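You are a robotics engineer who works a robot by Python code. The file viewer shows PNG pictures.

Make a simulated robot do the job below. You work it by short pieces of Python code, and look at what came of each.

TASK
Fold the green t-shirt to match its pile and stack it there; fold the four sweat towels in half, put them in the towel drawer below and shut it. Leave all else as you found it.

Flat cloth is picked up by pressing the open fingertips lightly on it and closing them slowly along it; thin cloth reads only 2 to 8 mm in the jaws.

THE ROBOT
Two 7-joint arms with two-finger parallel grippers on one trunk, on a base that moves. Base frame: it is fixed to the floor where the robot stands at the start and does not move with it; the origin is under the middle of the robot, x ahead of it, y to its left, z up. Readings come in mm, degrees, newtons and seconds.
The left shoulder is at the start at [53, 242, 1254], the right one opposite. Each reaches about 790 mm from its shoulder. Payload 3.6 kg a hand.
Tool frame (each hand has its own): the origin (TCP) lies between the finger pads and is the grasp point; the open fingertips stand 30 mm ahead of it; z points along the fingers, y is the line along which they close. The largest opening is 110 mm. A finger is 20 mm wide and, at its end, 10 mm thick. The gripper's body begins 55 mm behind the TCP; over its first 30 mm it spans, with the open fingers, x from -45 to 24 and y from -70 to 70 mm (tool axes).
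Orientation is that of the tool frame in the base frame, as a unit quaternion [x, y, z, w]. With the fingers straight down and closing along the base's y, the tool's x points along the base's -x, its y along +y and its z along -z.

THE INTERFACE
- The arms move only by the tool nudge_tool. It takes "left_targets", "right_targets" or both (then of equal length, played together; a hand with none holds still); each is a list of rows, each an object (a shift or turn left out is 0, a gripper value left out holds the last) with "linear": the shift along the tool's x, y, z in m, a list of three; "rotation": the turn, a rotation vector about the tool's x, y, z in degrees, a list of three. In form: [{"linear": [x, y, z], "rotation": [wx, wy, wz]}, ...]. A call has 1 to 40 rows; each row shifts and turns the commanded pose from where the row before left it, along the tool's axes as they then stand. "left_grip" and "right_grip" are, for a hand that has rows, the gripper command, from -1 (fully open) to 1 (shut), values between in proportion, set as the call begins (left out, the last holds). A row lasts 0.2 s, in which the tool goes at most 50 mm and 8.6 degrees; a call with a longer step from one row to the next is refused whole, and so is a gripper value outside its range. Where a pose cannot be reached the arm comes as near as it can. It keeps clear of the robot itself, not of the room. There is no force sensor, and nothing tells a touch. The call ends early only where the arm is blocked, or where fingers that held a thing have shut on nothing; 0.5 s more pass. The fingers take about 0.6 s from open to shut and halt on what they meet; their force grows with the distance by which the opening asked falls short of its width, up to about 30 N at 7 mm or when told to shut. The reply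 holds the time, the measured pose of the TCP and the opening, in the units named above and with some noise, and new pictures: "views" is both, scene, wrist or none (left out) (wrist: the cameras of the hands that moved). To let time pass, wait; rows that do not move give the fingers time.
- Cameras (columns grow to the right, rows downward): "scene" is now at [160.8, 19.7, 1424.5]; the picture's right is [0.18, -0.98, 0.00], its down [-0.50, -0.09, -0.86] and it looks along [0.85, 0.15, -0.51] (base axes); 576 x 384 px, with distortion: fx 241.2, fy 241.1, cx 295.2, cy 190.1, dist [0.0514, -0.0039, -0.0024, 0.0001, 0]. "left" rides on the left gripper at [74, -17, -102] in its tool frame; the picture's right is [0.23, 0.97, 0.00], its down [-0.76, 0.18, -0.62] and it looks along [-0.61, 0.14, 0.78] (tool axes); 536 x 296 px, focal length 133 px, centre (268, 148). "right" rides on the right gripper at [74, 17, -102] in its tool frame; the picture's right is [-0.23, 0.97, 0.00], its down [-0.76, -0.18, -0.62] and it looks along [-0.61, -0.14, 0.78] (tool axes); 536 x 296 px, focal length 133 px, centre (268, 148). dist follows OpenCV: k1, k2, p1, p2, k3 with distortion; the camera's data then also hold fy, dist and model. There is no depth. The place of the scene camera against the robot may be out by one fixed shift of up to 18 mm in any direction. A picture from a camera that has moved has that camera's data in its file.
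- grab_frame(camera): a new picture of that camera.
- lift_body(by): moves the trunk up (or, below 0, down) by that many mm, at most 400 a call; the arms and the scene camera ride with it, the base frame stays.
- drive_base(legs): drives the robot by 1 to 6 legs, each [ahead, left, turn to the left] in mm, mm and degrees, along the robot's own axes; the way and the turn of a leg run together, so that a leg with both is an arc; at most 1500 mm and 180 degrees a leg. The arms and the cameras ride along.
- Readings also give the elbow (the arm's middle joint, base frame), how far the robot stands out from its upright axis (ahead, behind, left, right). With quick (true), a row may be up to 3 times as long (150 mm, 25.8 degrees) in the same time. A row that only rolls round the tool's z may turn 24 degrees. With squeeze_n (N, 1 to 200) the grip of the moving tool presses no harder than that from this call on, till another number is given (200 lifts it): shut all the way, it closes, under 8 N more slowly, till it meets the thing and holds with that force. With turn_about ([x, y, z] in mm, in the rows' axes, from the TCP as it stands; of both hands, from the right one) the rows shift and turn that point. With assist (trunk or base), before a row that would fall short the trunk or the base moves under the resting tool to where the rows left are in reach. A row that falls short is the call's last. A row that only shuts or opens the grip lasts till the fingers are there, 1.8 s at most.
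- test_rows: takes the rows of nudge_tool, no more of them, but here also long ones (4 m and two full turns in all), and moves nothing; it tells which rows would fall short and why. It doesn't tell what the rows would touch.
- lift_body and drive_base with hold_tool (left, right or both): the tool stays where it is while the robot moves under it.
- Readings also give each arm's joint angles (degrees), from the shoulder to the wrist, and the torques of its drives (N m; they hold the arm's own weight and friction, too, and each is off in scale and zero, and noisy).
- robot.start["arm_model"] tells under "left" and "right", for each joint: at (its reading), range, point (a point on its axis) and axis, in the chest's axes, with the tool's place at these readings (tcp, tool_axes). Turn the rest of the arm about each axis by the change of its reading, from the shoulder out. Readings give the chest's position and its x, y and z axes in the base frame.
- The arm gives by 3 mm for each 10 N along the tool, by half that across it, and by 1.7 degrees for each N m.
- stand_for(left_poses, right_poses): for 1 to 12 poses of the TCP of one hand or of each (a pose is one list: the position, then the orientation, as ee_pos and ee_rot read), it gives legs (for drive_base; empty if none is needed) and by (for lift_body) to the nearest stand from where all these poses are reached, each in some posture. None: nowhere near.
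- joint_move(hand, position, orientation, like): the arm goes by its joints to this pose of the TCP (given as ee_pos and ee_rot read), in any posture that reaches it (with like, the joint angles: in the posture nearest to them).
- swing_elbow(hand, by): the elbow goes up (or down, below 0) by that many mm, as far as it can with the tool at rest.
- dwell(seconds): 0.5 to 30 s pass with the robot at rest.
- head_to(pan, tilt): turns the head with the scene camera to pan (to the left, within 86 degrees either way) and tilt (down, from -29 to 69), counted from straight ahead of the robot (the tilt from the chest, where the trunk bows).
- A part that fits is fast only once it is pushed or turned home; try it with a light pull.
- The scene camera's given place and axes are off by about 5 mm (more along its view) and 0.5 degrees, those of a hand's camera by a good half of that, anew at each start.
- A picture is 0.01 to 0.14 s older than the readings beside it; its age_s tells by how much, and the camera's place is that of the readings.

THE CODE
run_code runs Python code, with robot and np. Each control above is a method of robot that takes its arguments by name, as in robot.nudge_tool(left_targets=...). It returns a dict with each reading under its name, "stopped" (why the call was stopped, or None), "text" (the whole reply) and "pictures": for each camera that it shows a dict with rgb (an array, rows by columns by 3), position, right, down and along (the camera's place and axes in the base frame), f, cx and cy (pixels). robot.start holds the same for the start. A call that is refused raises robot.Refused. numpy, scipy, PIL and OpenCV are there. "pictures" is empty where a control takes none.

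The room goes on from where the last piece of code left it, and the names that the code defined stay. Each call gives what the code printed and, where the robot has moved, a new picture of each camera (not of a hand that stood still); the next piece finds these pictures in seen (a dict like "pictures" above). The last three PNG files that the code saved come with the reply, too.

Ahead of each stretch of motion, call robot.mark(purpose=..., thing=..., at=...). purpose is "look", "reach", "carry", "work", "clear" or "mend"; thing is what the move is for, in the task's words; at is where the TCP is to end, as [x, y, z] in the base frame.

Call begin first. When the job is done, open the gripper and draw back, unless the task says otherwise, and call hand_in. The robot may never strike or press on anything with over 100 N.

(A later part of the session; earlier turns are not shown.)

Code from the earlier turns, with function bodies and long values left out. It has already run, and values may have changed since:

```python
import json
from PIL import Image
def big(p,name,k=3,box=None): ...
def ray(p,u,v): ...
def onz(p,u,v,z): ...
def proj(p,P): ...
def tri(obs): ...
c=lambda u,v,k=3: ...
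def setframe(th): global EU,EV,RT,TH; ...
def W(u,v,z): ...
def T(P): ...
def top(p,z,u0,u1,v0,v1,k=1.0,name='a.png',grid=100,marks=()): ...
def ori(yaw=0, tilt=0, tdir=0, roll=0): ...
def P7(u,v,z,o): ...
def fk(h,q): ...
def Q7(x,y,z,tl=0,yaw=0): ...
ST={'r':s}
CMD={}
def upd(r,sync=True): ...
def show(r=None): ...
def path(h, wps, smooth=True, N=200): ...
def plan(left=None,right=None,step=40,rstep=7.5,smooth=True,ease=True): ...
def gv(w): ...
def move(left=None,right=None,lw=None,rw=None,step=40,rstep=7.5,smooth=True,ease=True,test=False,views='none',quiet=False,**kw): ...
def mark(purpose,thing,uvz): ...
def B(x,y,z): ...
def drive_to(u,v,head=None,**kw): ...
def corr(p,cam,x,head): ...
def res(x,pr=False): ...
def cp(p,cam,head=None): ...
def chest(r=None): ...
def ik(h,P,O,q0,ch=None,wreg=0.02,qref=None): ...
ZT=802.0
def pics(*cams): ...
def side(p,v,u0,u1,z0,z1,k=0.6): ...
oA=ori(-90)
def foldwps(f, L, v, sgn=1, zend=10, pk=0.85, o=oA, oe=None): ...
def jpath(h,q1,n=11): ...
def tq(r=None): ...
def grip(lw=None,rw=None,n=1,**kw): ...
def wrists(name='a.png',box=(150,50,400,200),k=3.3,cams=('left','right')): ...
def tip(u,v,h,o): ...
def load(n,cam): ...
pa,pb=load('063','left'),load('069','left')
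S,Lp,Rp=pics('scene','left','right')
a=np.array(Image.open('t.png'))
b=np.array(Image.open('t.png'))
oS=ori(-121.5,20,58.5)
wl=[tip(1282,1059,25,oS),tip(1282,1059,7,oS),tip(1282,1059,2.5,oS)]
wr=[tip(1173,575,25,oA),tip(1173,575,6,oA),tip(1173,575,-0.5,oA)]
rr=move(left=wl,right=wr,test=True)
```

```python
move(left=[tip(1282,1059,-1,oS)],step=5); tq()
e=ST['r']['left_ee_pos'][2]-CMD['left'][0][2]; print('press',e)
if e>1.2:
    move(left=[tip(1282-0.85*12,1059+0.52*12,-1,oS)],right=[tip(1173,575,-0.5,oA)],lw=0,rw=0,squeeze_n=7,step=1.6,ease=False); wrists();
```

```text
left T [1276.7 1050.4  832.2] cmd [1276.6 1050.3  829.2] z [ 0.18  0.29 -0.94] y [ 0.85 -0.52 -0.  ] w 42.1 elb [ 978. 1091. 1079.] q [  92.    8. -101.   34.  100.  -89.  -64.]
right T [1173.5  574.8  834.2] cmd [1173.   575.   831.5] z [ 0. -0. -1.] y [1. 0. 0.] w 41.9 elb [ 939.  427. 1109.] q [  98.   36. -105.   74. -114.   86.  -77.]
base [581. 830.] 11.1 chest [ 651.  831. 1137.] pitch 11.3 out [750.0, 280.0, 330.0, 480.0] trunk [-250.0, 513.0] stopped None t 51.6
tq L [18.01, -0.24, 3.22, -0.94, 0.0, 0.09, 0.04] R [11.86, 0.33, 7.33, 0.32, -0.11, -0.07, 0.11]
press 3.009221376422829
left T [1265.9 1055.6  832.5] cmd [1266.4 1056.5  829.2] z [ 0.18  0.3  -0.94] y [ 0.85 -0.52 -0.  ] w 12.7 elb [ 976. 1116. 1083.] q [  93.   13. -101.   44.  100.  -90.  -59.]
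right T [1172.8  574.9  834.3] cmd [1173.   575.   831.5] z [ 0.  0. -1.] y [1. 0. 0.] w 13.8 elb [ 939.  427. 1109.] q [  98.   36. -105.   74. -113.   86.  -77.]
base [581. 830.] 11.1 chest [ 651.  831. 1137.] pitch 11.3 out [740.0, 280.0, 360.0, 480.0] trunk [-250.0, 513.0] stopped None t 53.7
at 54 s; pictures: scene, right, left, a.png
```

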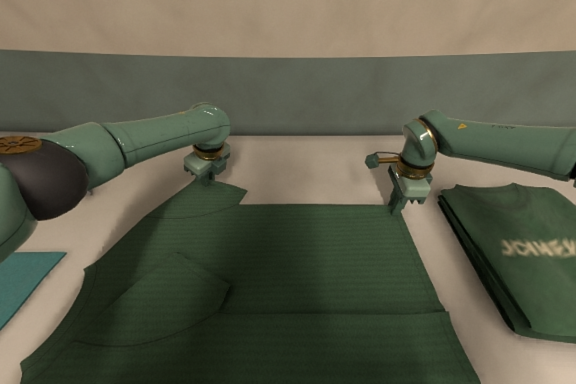

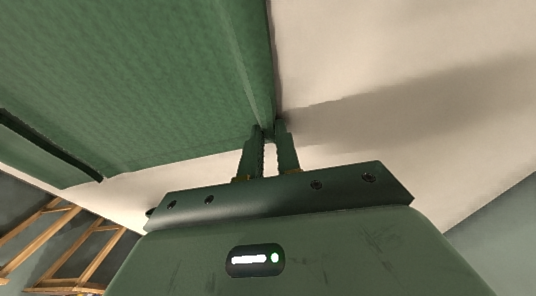

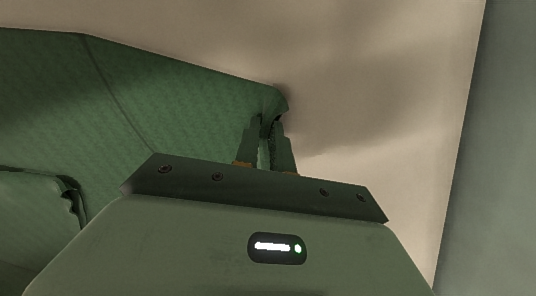

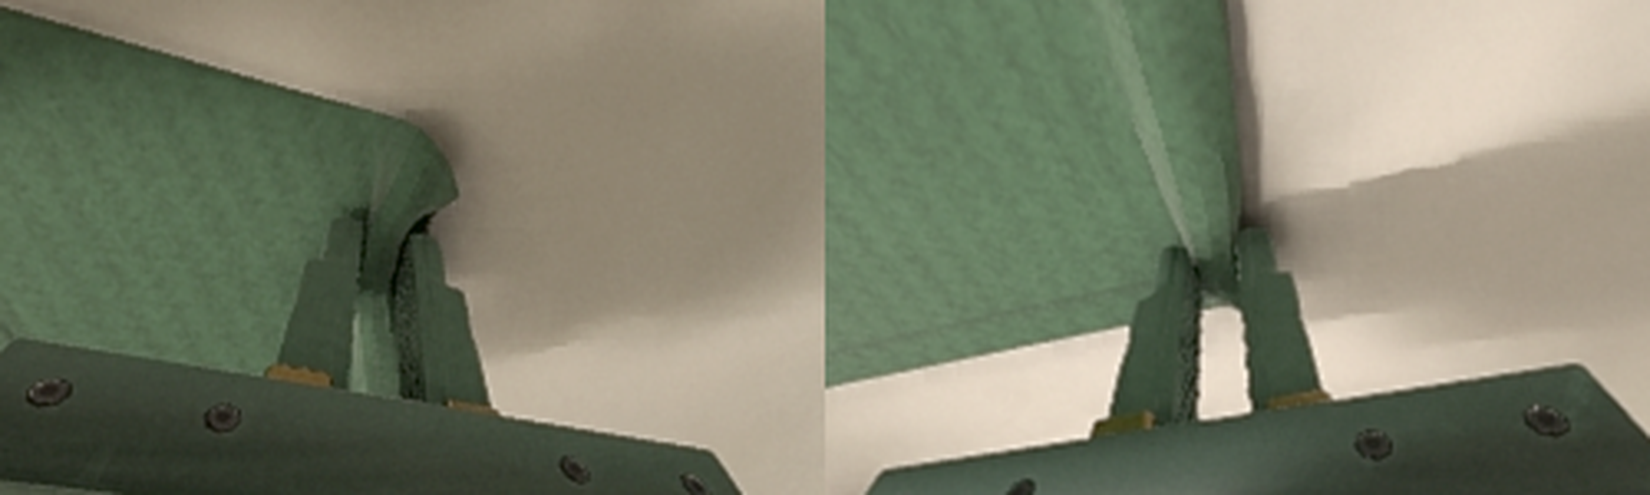

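```python
grip(0,0,squeeze_n=200)
mark('work','green t-shirt (fold the far side)',(888,1065,850))
oM=ori(-59,8,30)
wl=[tip(1262,1065,18,ori(-119,18,55)),tip(1180,1065,108,ori(-106,14,40)),tip(1078,1065,163,ori(-90,10,20)),tip(977,1065,120,ori(-74,8,20)),tip(890,1065,20,oM)]
wr=[tip(1168,575,10,oA),tip(1136,575,50,ori(-90,4)),tip(1092,575,70,ori(-90,12)),tip(1050,575,52,ori(-90,22)),tip(1016,575,16,ori(-90,30))]
rr=move(left=wl,right=wr,test=True)
if 'every row' in rr['text'] and min(ST['r']['left_width'],ST['r']['right_width'])>1.5:
    move(left=wl,right=wr,step=28)
    S=pics('scene'); top(S,ZT+6,750,1400,450,1350,1.2,'b.png',50); wrists(box=(100,0,400,200),k=2.7);
```

```text
left T [1265.7 1056.   832.5] cmd [1266.4 1056.5  829.2] z [ 0.18  0.29 -0.94] y [ 0.85 -0.52 -0.  ] w 5.4 elb [ 976. 1116. 1083.] q [  93.   13. -101.   43.  100.  -90.  -59.]
right T [1172.8  574.9  834.3] cmd [1173.   575.   831.5] z [-0.  0. -1.] y [ 1. -0. -0.] w 4.1 elb [ 939.  427. 1109.] q [  98.   36. -105.   74. -113.   87.  -77.]
base [581. 830.] 11.1 chest [ 651.  831. 1137.] pitch 11.3 out [740.0, 280.0, 360.0, 480.0] trunk [-250.0, 513.0] stopped None t 54.7
13 rows: left hand would fall short: row 11, 12, 13 (row 11: joint 4 at its end (1 is at the shoulder); short by 19.0 mm and 2.0 degrees; the last pose is in reach with the trunk moved by 50.0 mm; with assist the robot looks for a place from which the rows are in reach)
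right hand would fall short: row 13 (row 13: joint 3, 5 at its end (1 is at the shoulder); short by 6.0 mm and 1.0 degrees; another posture of the arm reaches the last pose; with assist the robot looks for a place from which the rows are in reach)
at 55 s; pictures: scene, right, left
```

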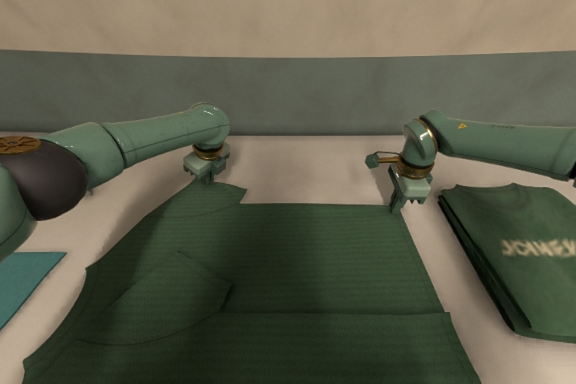

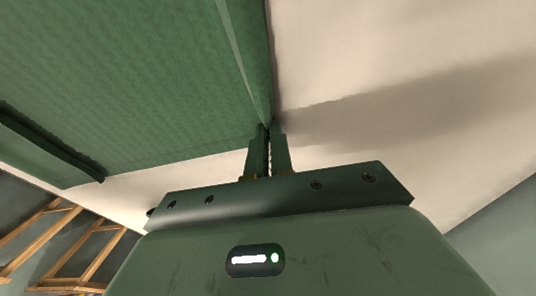

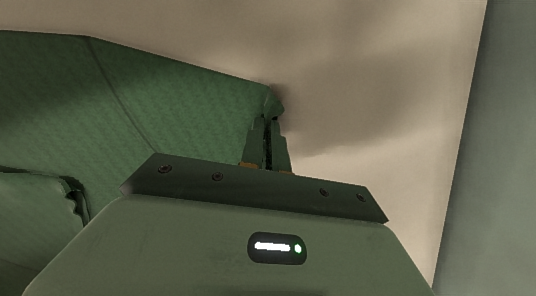

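```python
move(left=wl[:3],right=wr[:3],step=28)
r=drive_to(450,830,hold_tool='both')
oM=ori(-59,22,10)
wl2=[tip(977,1065,120,ori(-74,15,15)),tip(890,1065,20,oM)]
wr2=[tip(1050,575,52,ori(-90,22)),tip(1016,575,16,ori(-90,30))]
rr=move(left=wl2,right=wr2,test=True)
if 'every row' in rr['text']:
    move(left=wl2,right=wr2,step=28)
S=pics('scene'); top(S,ZT+6,750,1400,450,1350,1.2,'b.png',50); wrists(box=(100,0,400,200),k=2.7);
```

```text
left T [1073.  1063.1  994.7] cmd [1073.1 1063.2  994.5] z [ 0.16  0.06 -0.99] y [ 0.99 -0.01  0.16] w 3.2 elb [ 882. 1293. 1204.] q [ 122.   50. -106.  114.  123. -100.    4.]
right T [1086.   574.7  902.6] cmd [1085.8  575.   901.3] z [ 0.21  0.   -0.98] y [0.98 0.   0.21] w 4.1 elb [ 872.  349. 1143.] q [ 106.   56. -105.  114. -128.   87.  -55.]
base [581. 830.] 11.1 chest [ 652.  831. 1136.] pitch 11.4 out [550.0, 280.0, 530.0, 550.0] trunk [-250.0, 513.0] stopped None t 57.3
left T [1073.6 1062.6  994.5] cmd [1073.6 1062.6  994.5] z [ 0.16  0.06 -0.99] y [ 0.99 -0.01  0.16] w 3.2 elb [ 810. 1225. 1186.] q [ 114.   35. -101.   78.  123. -100.  -16.]
right T [1085.9  574.4  901.9] cmd [1085.9  574.4  901.9] z [ 0.21  0.   -0.98] y [ 0.98 -0.    0.21] w 4.1 elb [ 803.  422. 1135.] q [ 103.   37. -102.   76. -118.   84.  -74.]
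base [453. 834.] 10.0 chest [ 521.  831. 1136.] pitch 11.4 out [680.0, 300.0, 470.0, 480.0] trunk [-249.0, 514.0] stopped None t 60.8
7 rows: every row is in reach
left T [ 879.1 1062.3  849.8] cmd [ 878.9 1063.   849.8] z [ 0.37  0.07 -0.93] y [0.79 0.5  0.35] w 3.2 elb [ 740. 1314. 1121.] q [ 102.   56. -115.  134.   76.  -88.   55.]
right T [1001.3  575.   843.9] cmd [1001.  575.  844.] z [ 0.5   0.   -0.87] y [0.87 0.   0.5 ] w 4.1 elb [ 743.  353. 1100.] q [  94.   54. -104.  111. -151.   71.  -38.]
base [453. 834.] 10.0 chest [ 521.  831. 1136.] pitch 11.4 out [580.0, 300.0, 560.0, 550.0] trunk [-249.0, 514.0] stopped None t 63.0
at 63 s; pictures: scene, right, left, b.png, a.png
```

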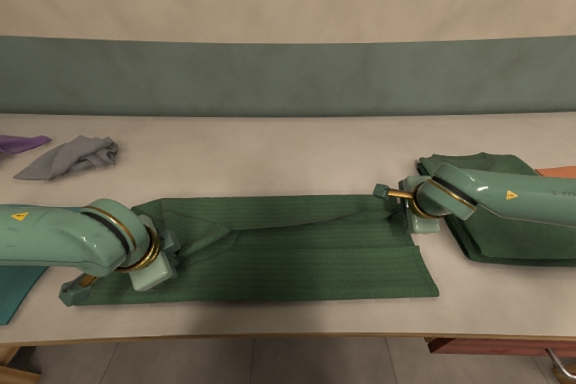

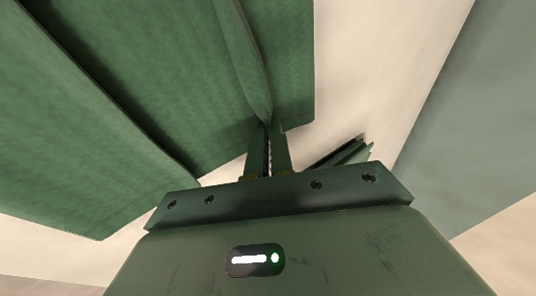

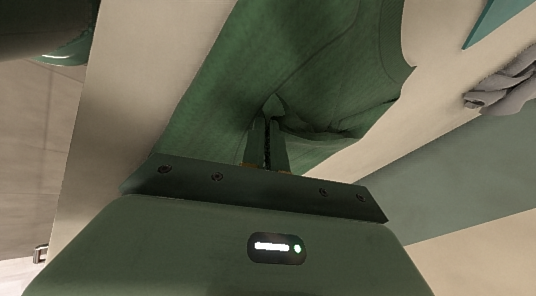

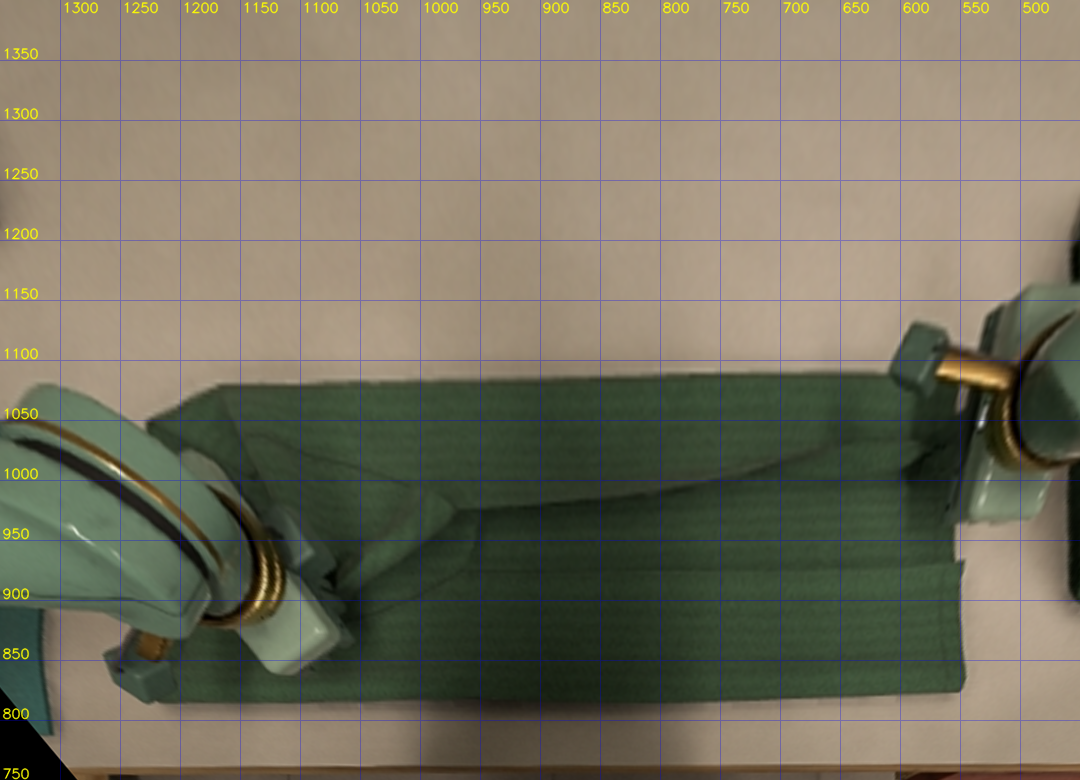

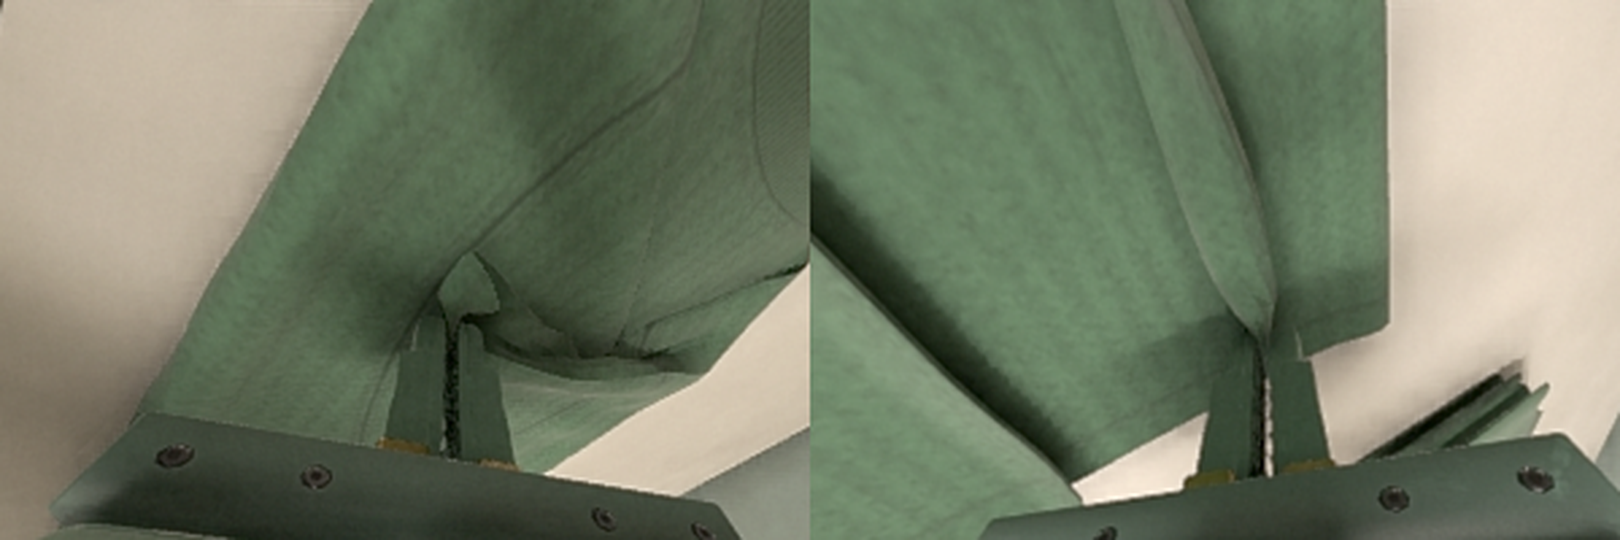

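```python
def gam(p,g=0.7): return (255*((p['rgb'] if isinstance(p,dict) else p)/255.)**g).astype(np.uint8)
def gp(p,g=0.7):
    q=dict(p); q['rgb']=gam(p,g); return q
Lp,S=pics('left','scene')
big(gam(Lp),'a.png',6,(200,0,450,190)); big(gam(S),'b.png',8,(80,170,270,310)); top(gp(Lp),ZT+12,780,1150,900,1320,2.5,'c.png',50);
```

```text
at 64 s; pictures: a.png, b.png, c.png
```

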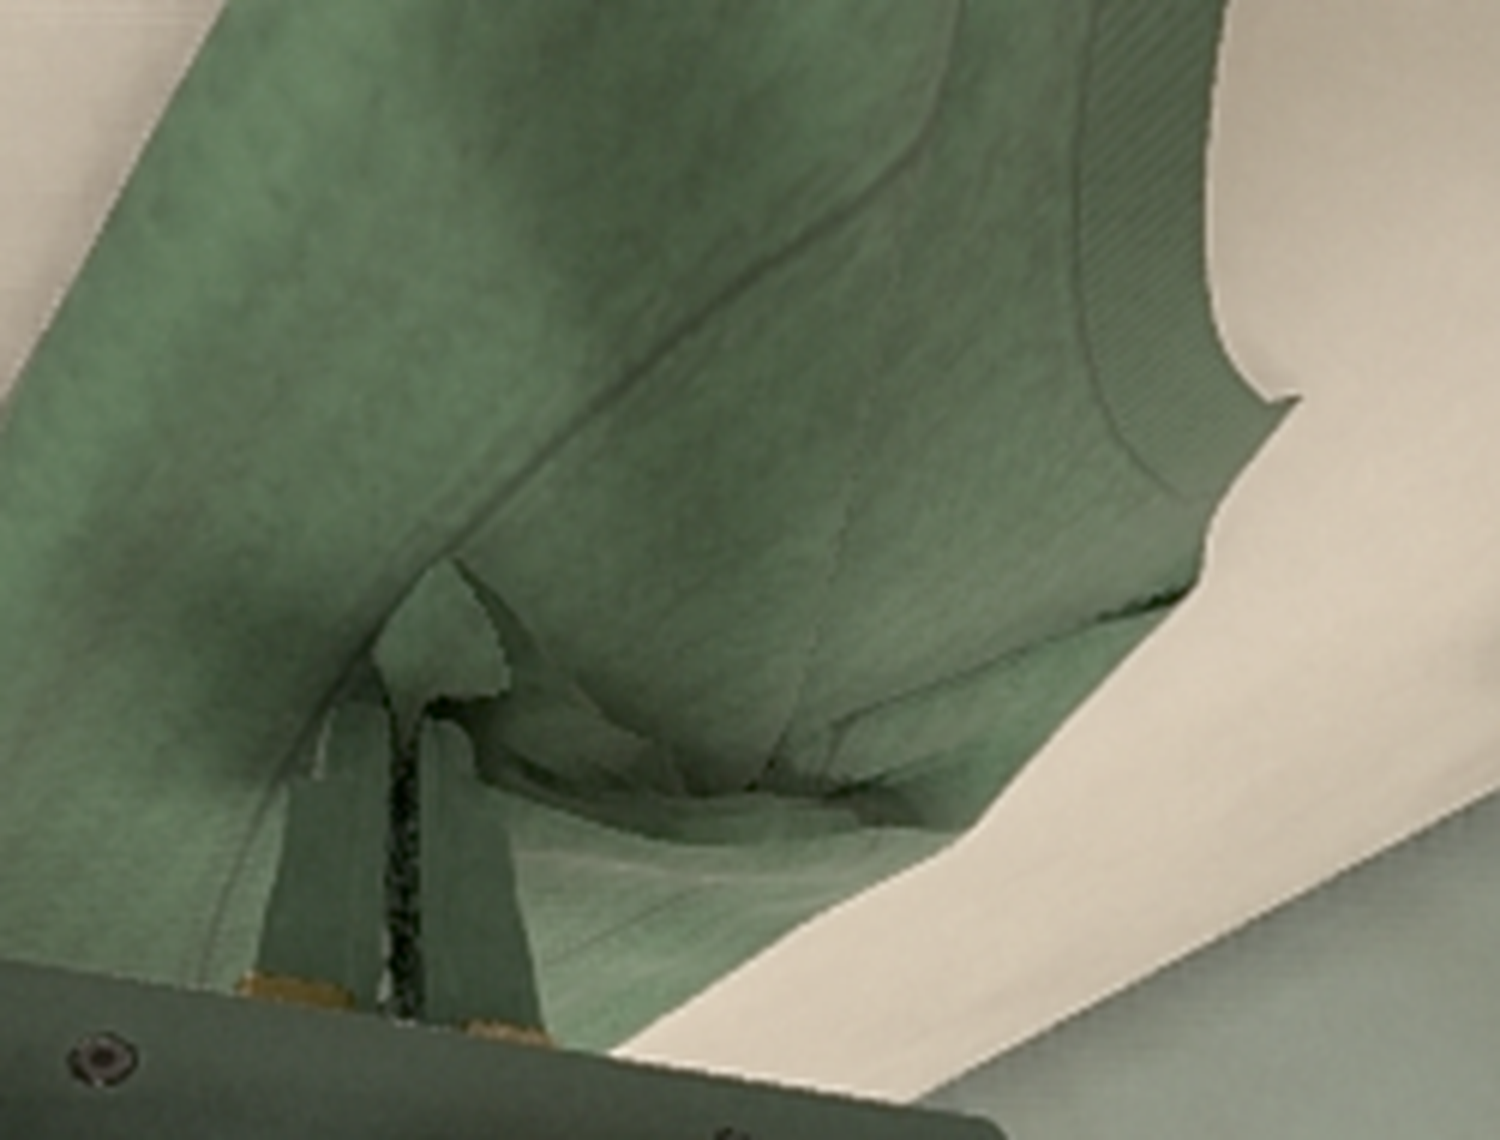

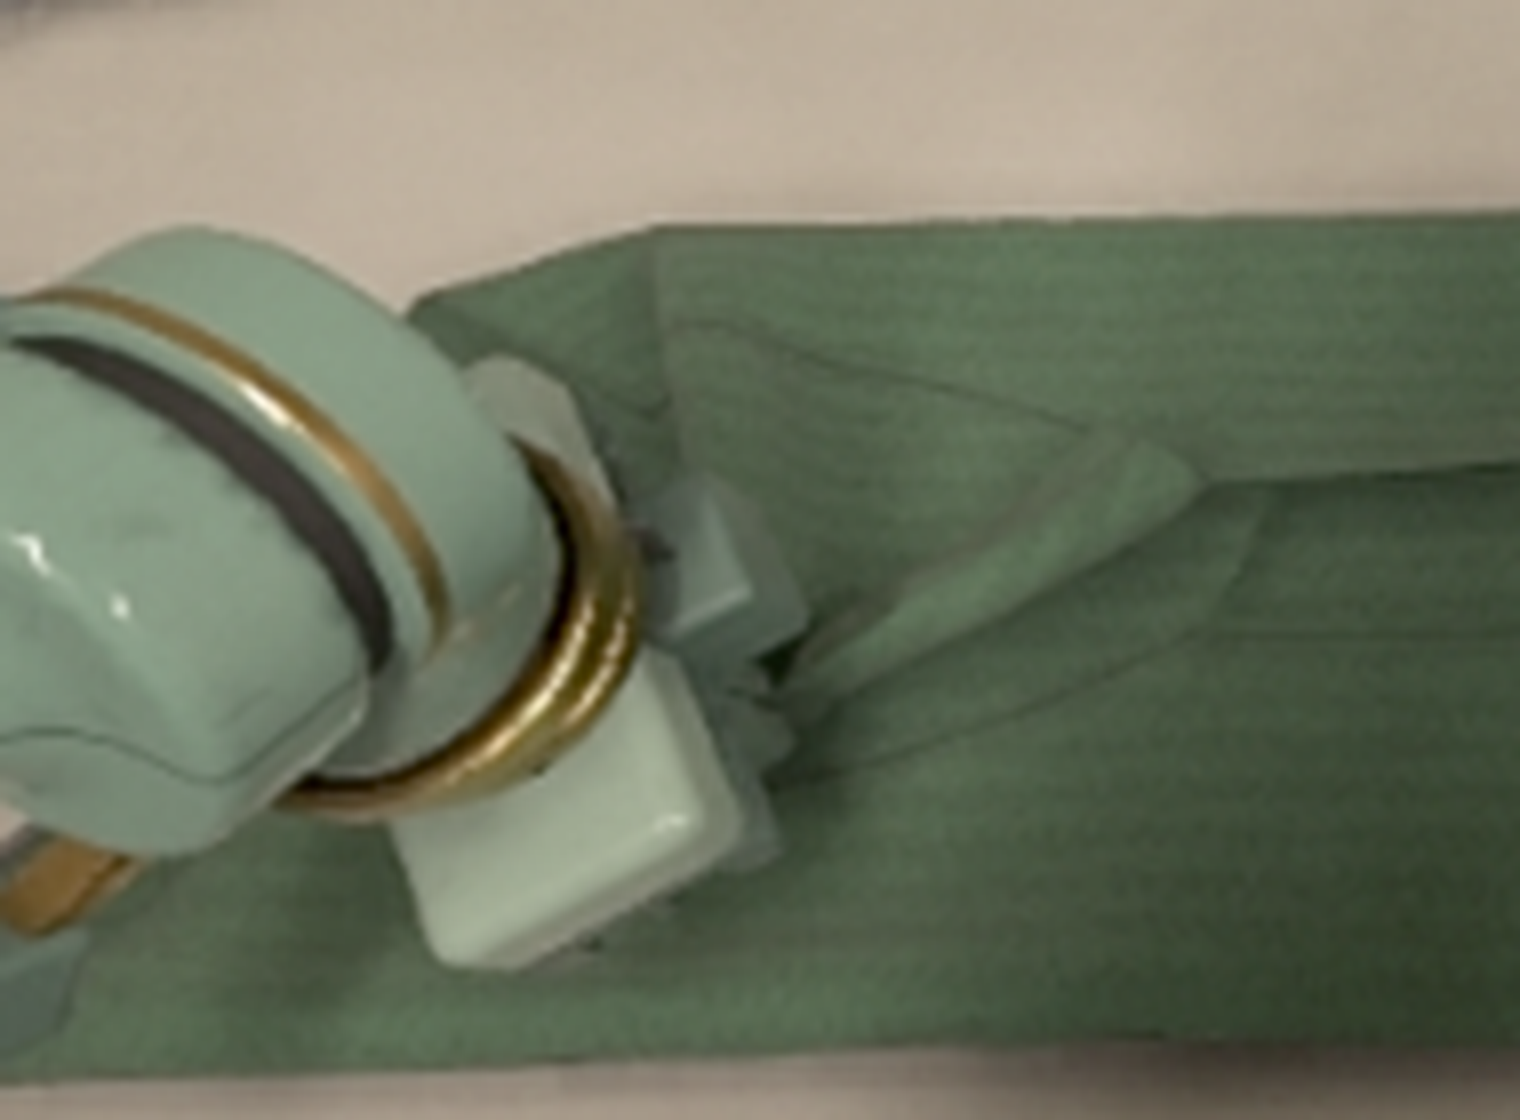

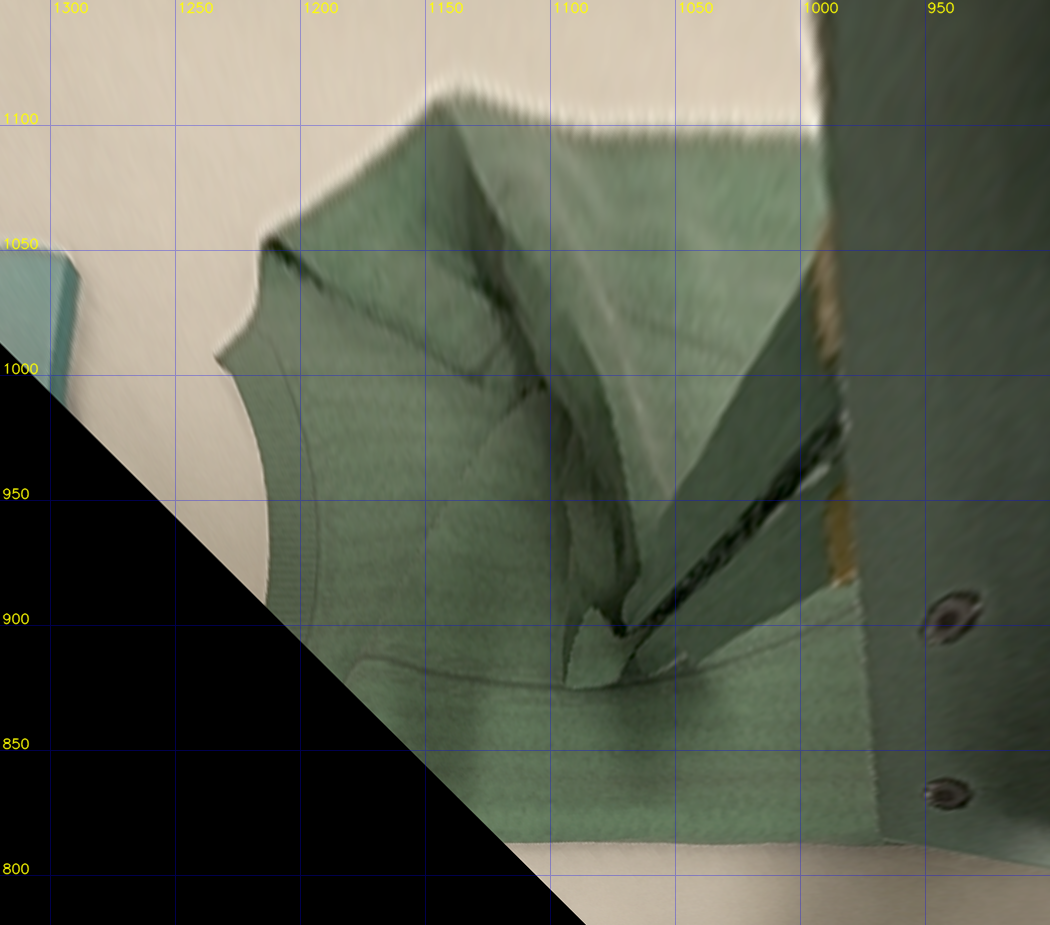

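```python
mark('mend','green t-shirt (pull the pleat out of the far shoulder)',(1120,1062,1015))
wl=[tip(960,1065,130,ori(-74,15,15)),tip(1050,1063,184,ori(-88,12,10)),tip(1130,1062,182,ori(-100,15,20))]
wr=[tip(1045,575,52,ori(-90,22)),tip(1082,575,70,ori(-90,14)),tip(1112,575,70,ori(-90,10))]
rr=move(left=wl,right=wr,test=True)
if 'every row' in rr['text']:
    move(left=wl,right=wr,step=30)
Lp,S=pics('left','scene'); big(gam(Lp),'a.png',3); big(gam(S),'b.png',5,(50,90,350,320))
```

```text
8 rows: every row is in reach
left T [1122.7 1059.2 1013.5] cmd [1122.7 1059.3 1013. ] z [ 0.25  0.09 -0.96] y [ 0.96 -0.18  0.23] w 3.2 elb [ 827. 1191. 1185.] q [ 112.   28.  -98.   65.  118. -100.  -32.]
right T [1106.2  574.7  901.6] cmd [1106.8  575.   901.5] z [ 0.18 -0.   -0.98] y [0.98 0.   0.18] w 4.1 elb [ 817.  445. 1134.] q [ 103.   32. -102.   66. -115.   86.  -81.]
base [453. 834.] 10.0 chest [ 521.  831. 1137.] pitch 11.3 out [720.0, 300.0, 440.0, 460.0] trunk [-249.0, 514.0] stopped None t 66.3
at 66 s; pictures: scene, right, left, a.png, b.png
```

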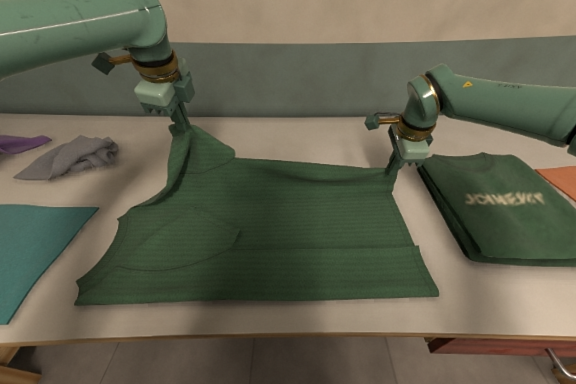

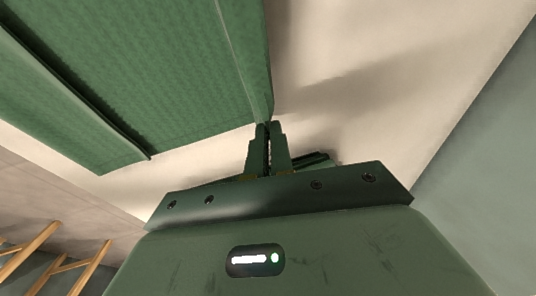

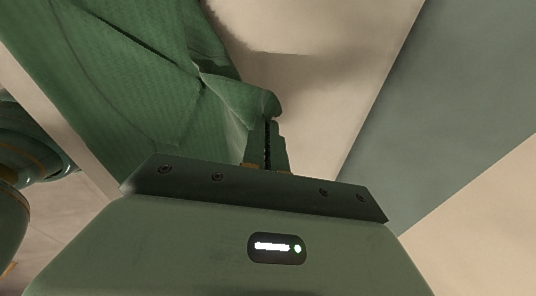

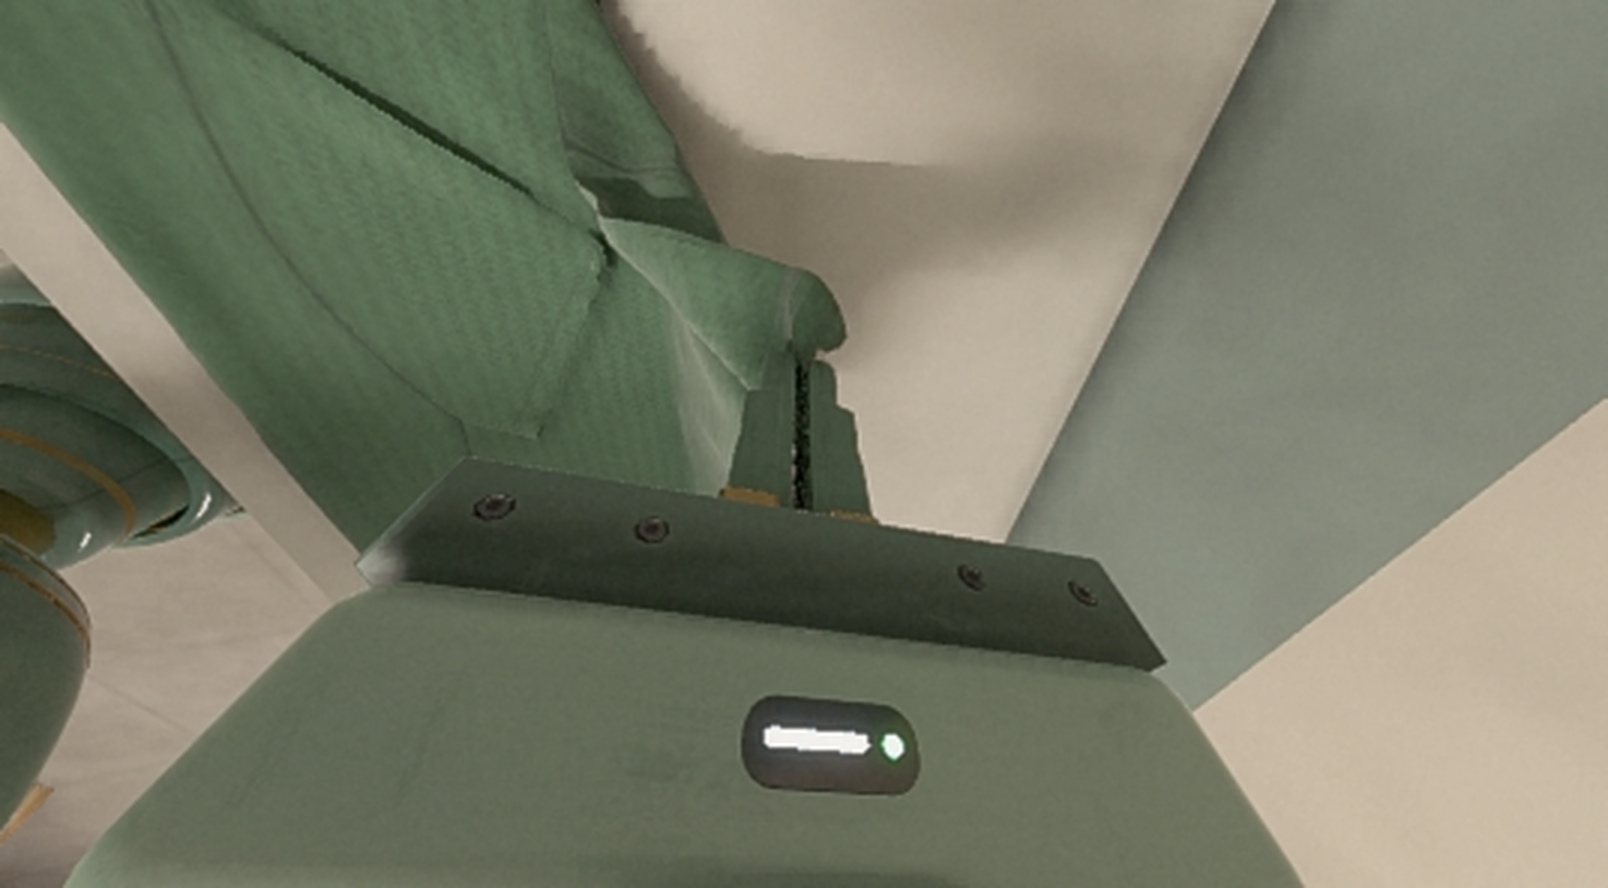

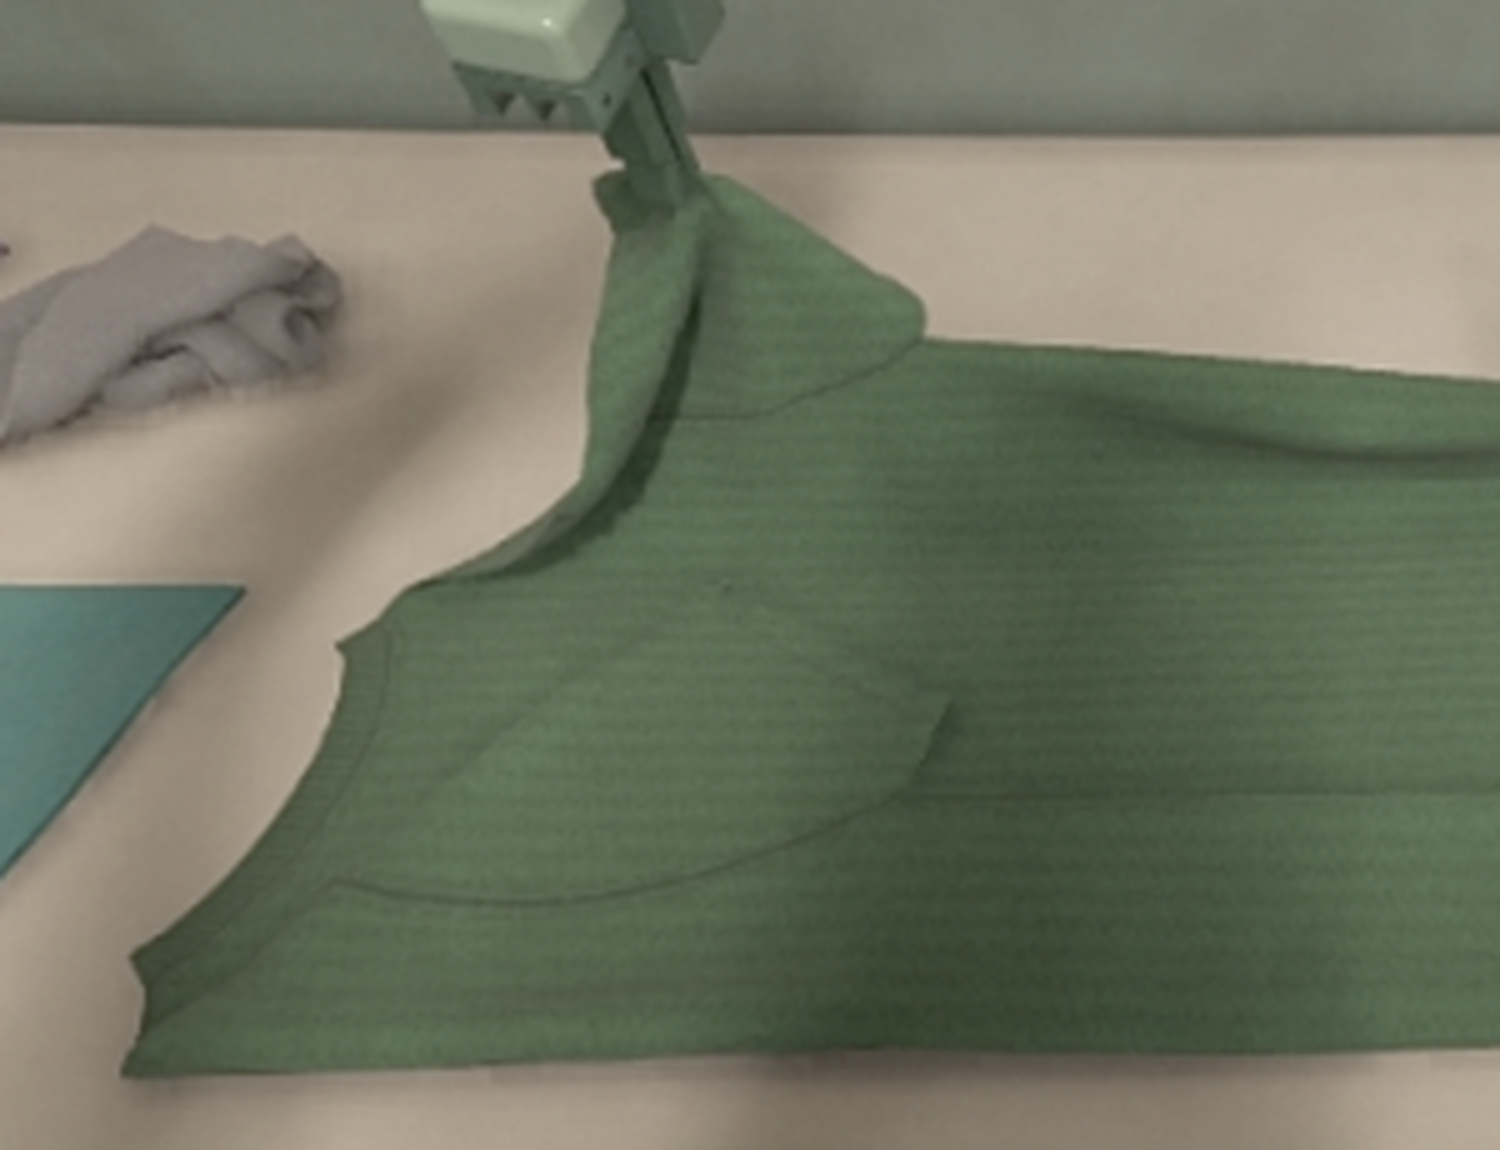

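```python
wl=[tip(1195,1058,158,ori(-135,32,45))]
wr=[tip(1130,575,62,ori(-90,10))]
rr=move(left=wl,right=wr,test=True)
if 'every row' in rr['text']:
    move(left=wl,right=wr,step=30)
Lp,S=pics('left','scene'); big(gam(Lp),'a.png',3); big(gam(S),'b.png',5,(50,90,350,320))
```

```text
6 rows: every row is in reach
left T [1183.6 1046.6  986.4] cmd [1183.8 1046.8  985.4] z [ 0.38  0.37 -0.85] y [ 0.71 -0.71  0.  ] w 3.2 elb [ 852. 1106. 1156.] q [ 107.   12. -100.   44.   98.  -97.  -70.]
right T [1124.2  574.7  893.5] cmd [1124.8  575.   893.5] z [ 0.18 -0.   -0.98] y [0.98 0.   0.18] w 4.1 elb [ 826.  465. 1126.] q [ 101.   28. -101.   58. -114.   85.  -85.]
base [453. 834.] 10.0 chest [ 521.  831. 1137.] pitch 11.4 out [770.0, 300.0, 350.0, 430.0] trunk [-249.0, 514.0] stopped None t 68.3
at 68 s; pictures: scene, right, left, a.png, b.png
```

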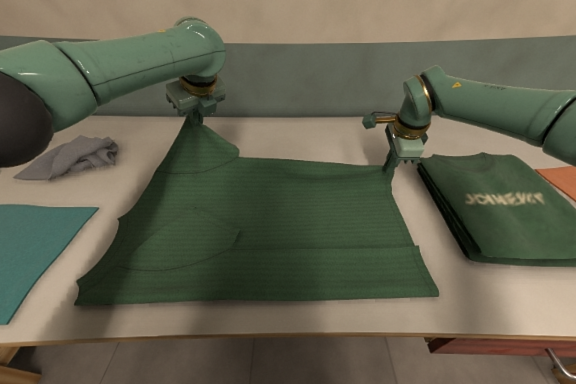

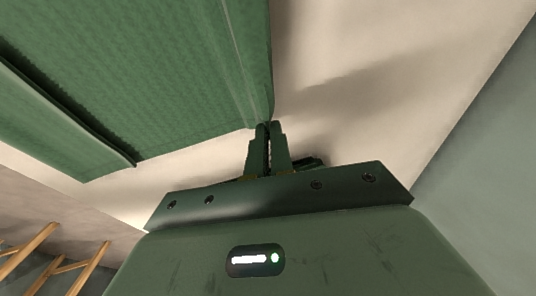

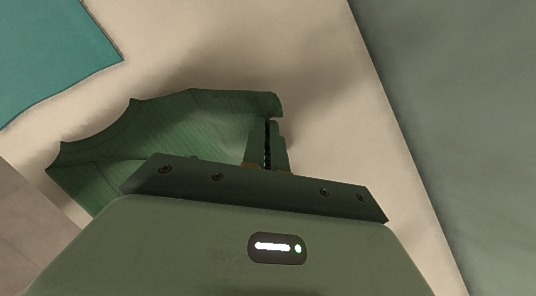

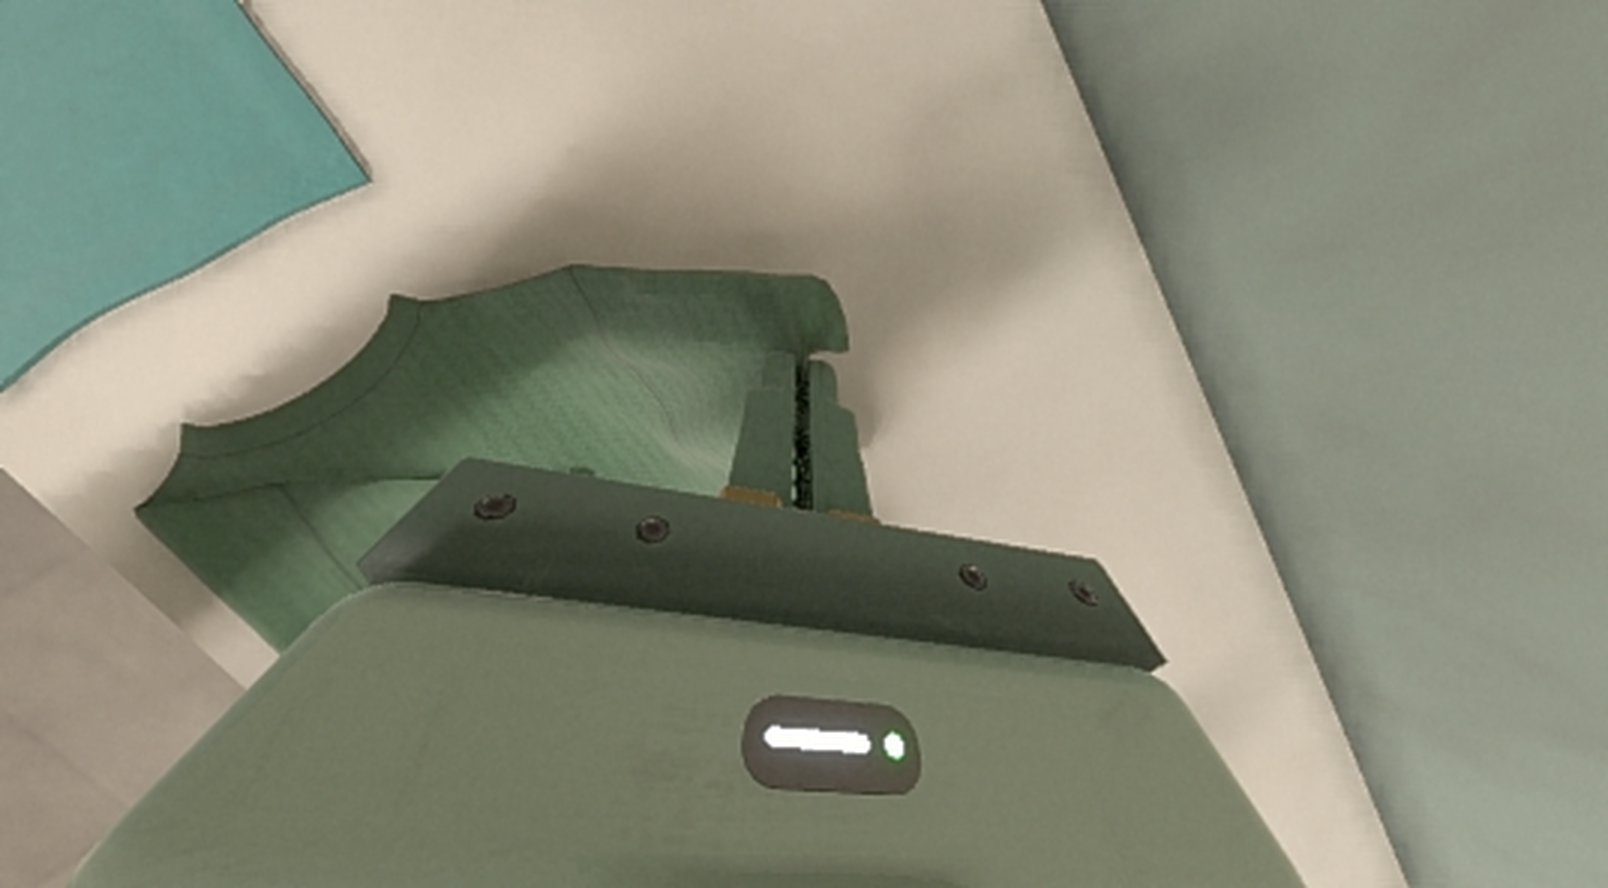

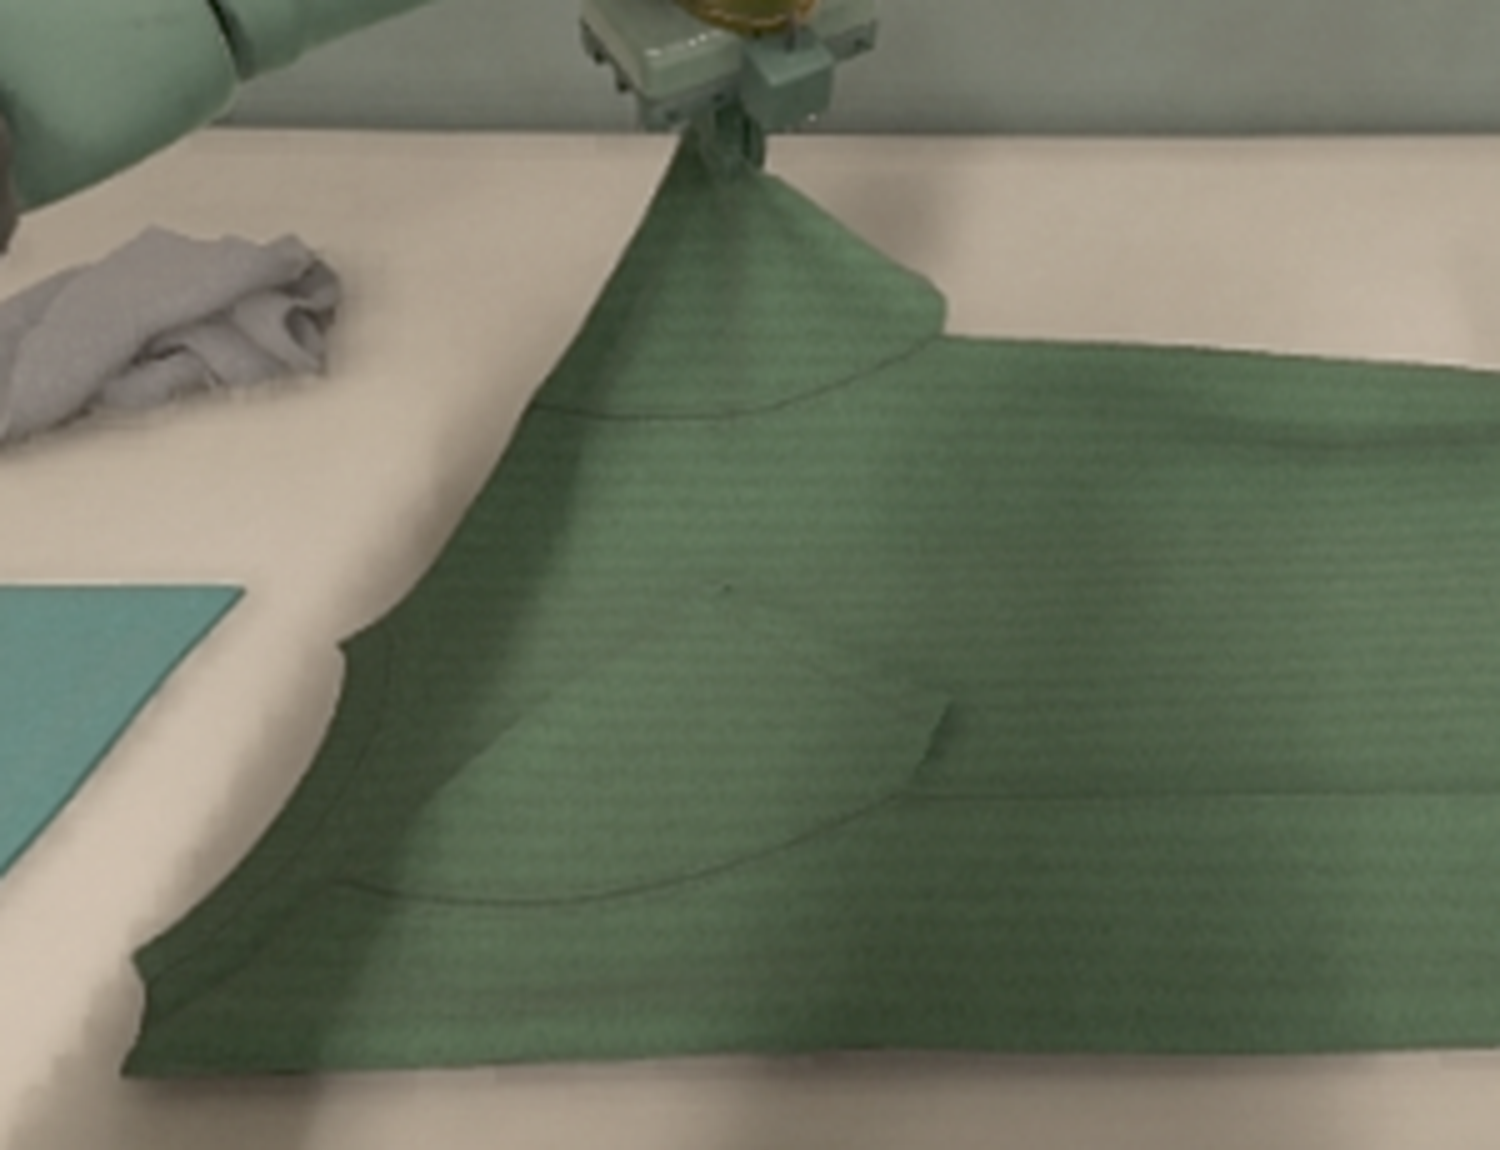

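```python
mark('work','green t-shirt (fold the far side)',(885,1055,850))
wl=[tip(1078,1064,184,ori(-128,30,60)),tip(960,1066,140,ori(-120,28,55)),tip(889,1066,22,ori(-100,22,40))]
wr=[tip(1088,575,72,ori(-90,14)),tip(1048,575,54,ori(-90,22)),tip(1013,575,17,ori(-90,30))]
rr=move(left=wl,right=wr,test=True)
if 'every row' in rr['text']:
    move(left=wl,right=wr,step=28)
Lp,S=pics('left','scene'); big(gam(Lp),'a.png',3); top(gp(S),ZT+6,750,1200,450,1350,1.4,'b.png',50);
```

```text
10 rows: every row is in reach
left T [ 880.4 1057.8  851.9] cmd [ 880.4 1058.8  851.8] z [ 0.29  0.24 -0.93] y [ 0.95 -0.2   0.24] w 3.2 elb [ 781. 1274. 1142.] q [ 107.   45. -119.  130.   89.  -99.   21.]
right T [997.6 574.7 844.9] cmd [998. 575. 845.] z [ 0.5   0.   -0.87] y [0.87 0.   0.5 ] w 4.1 elb [ 740.  352. 1101.] q [  94.   54. -105.  112. -151.   71.  -37.]
base [453. 834.] 10.0 chest [ 521.  830. 1137.] pitch 11.3 out [570.0, 300.0, 520.0, 550.0] trunk [-249.0, 514.0] stopped None t 71.7
at 72 s; pictures: scene, right, left, a.png, b.png
```

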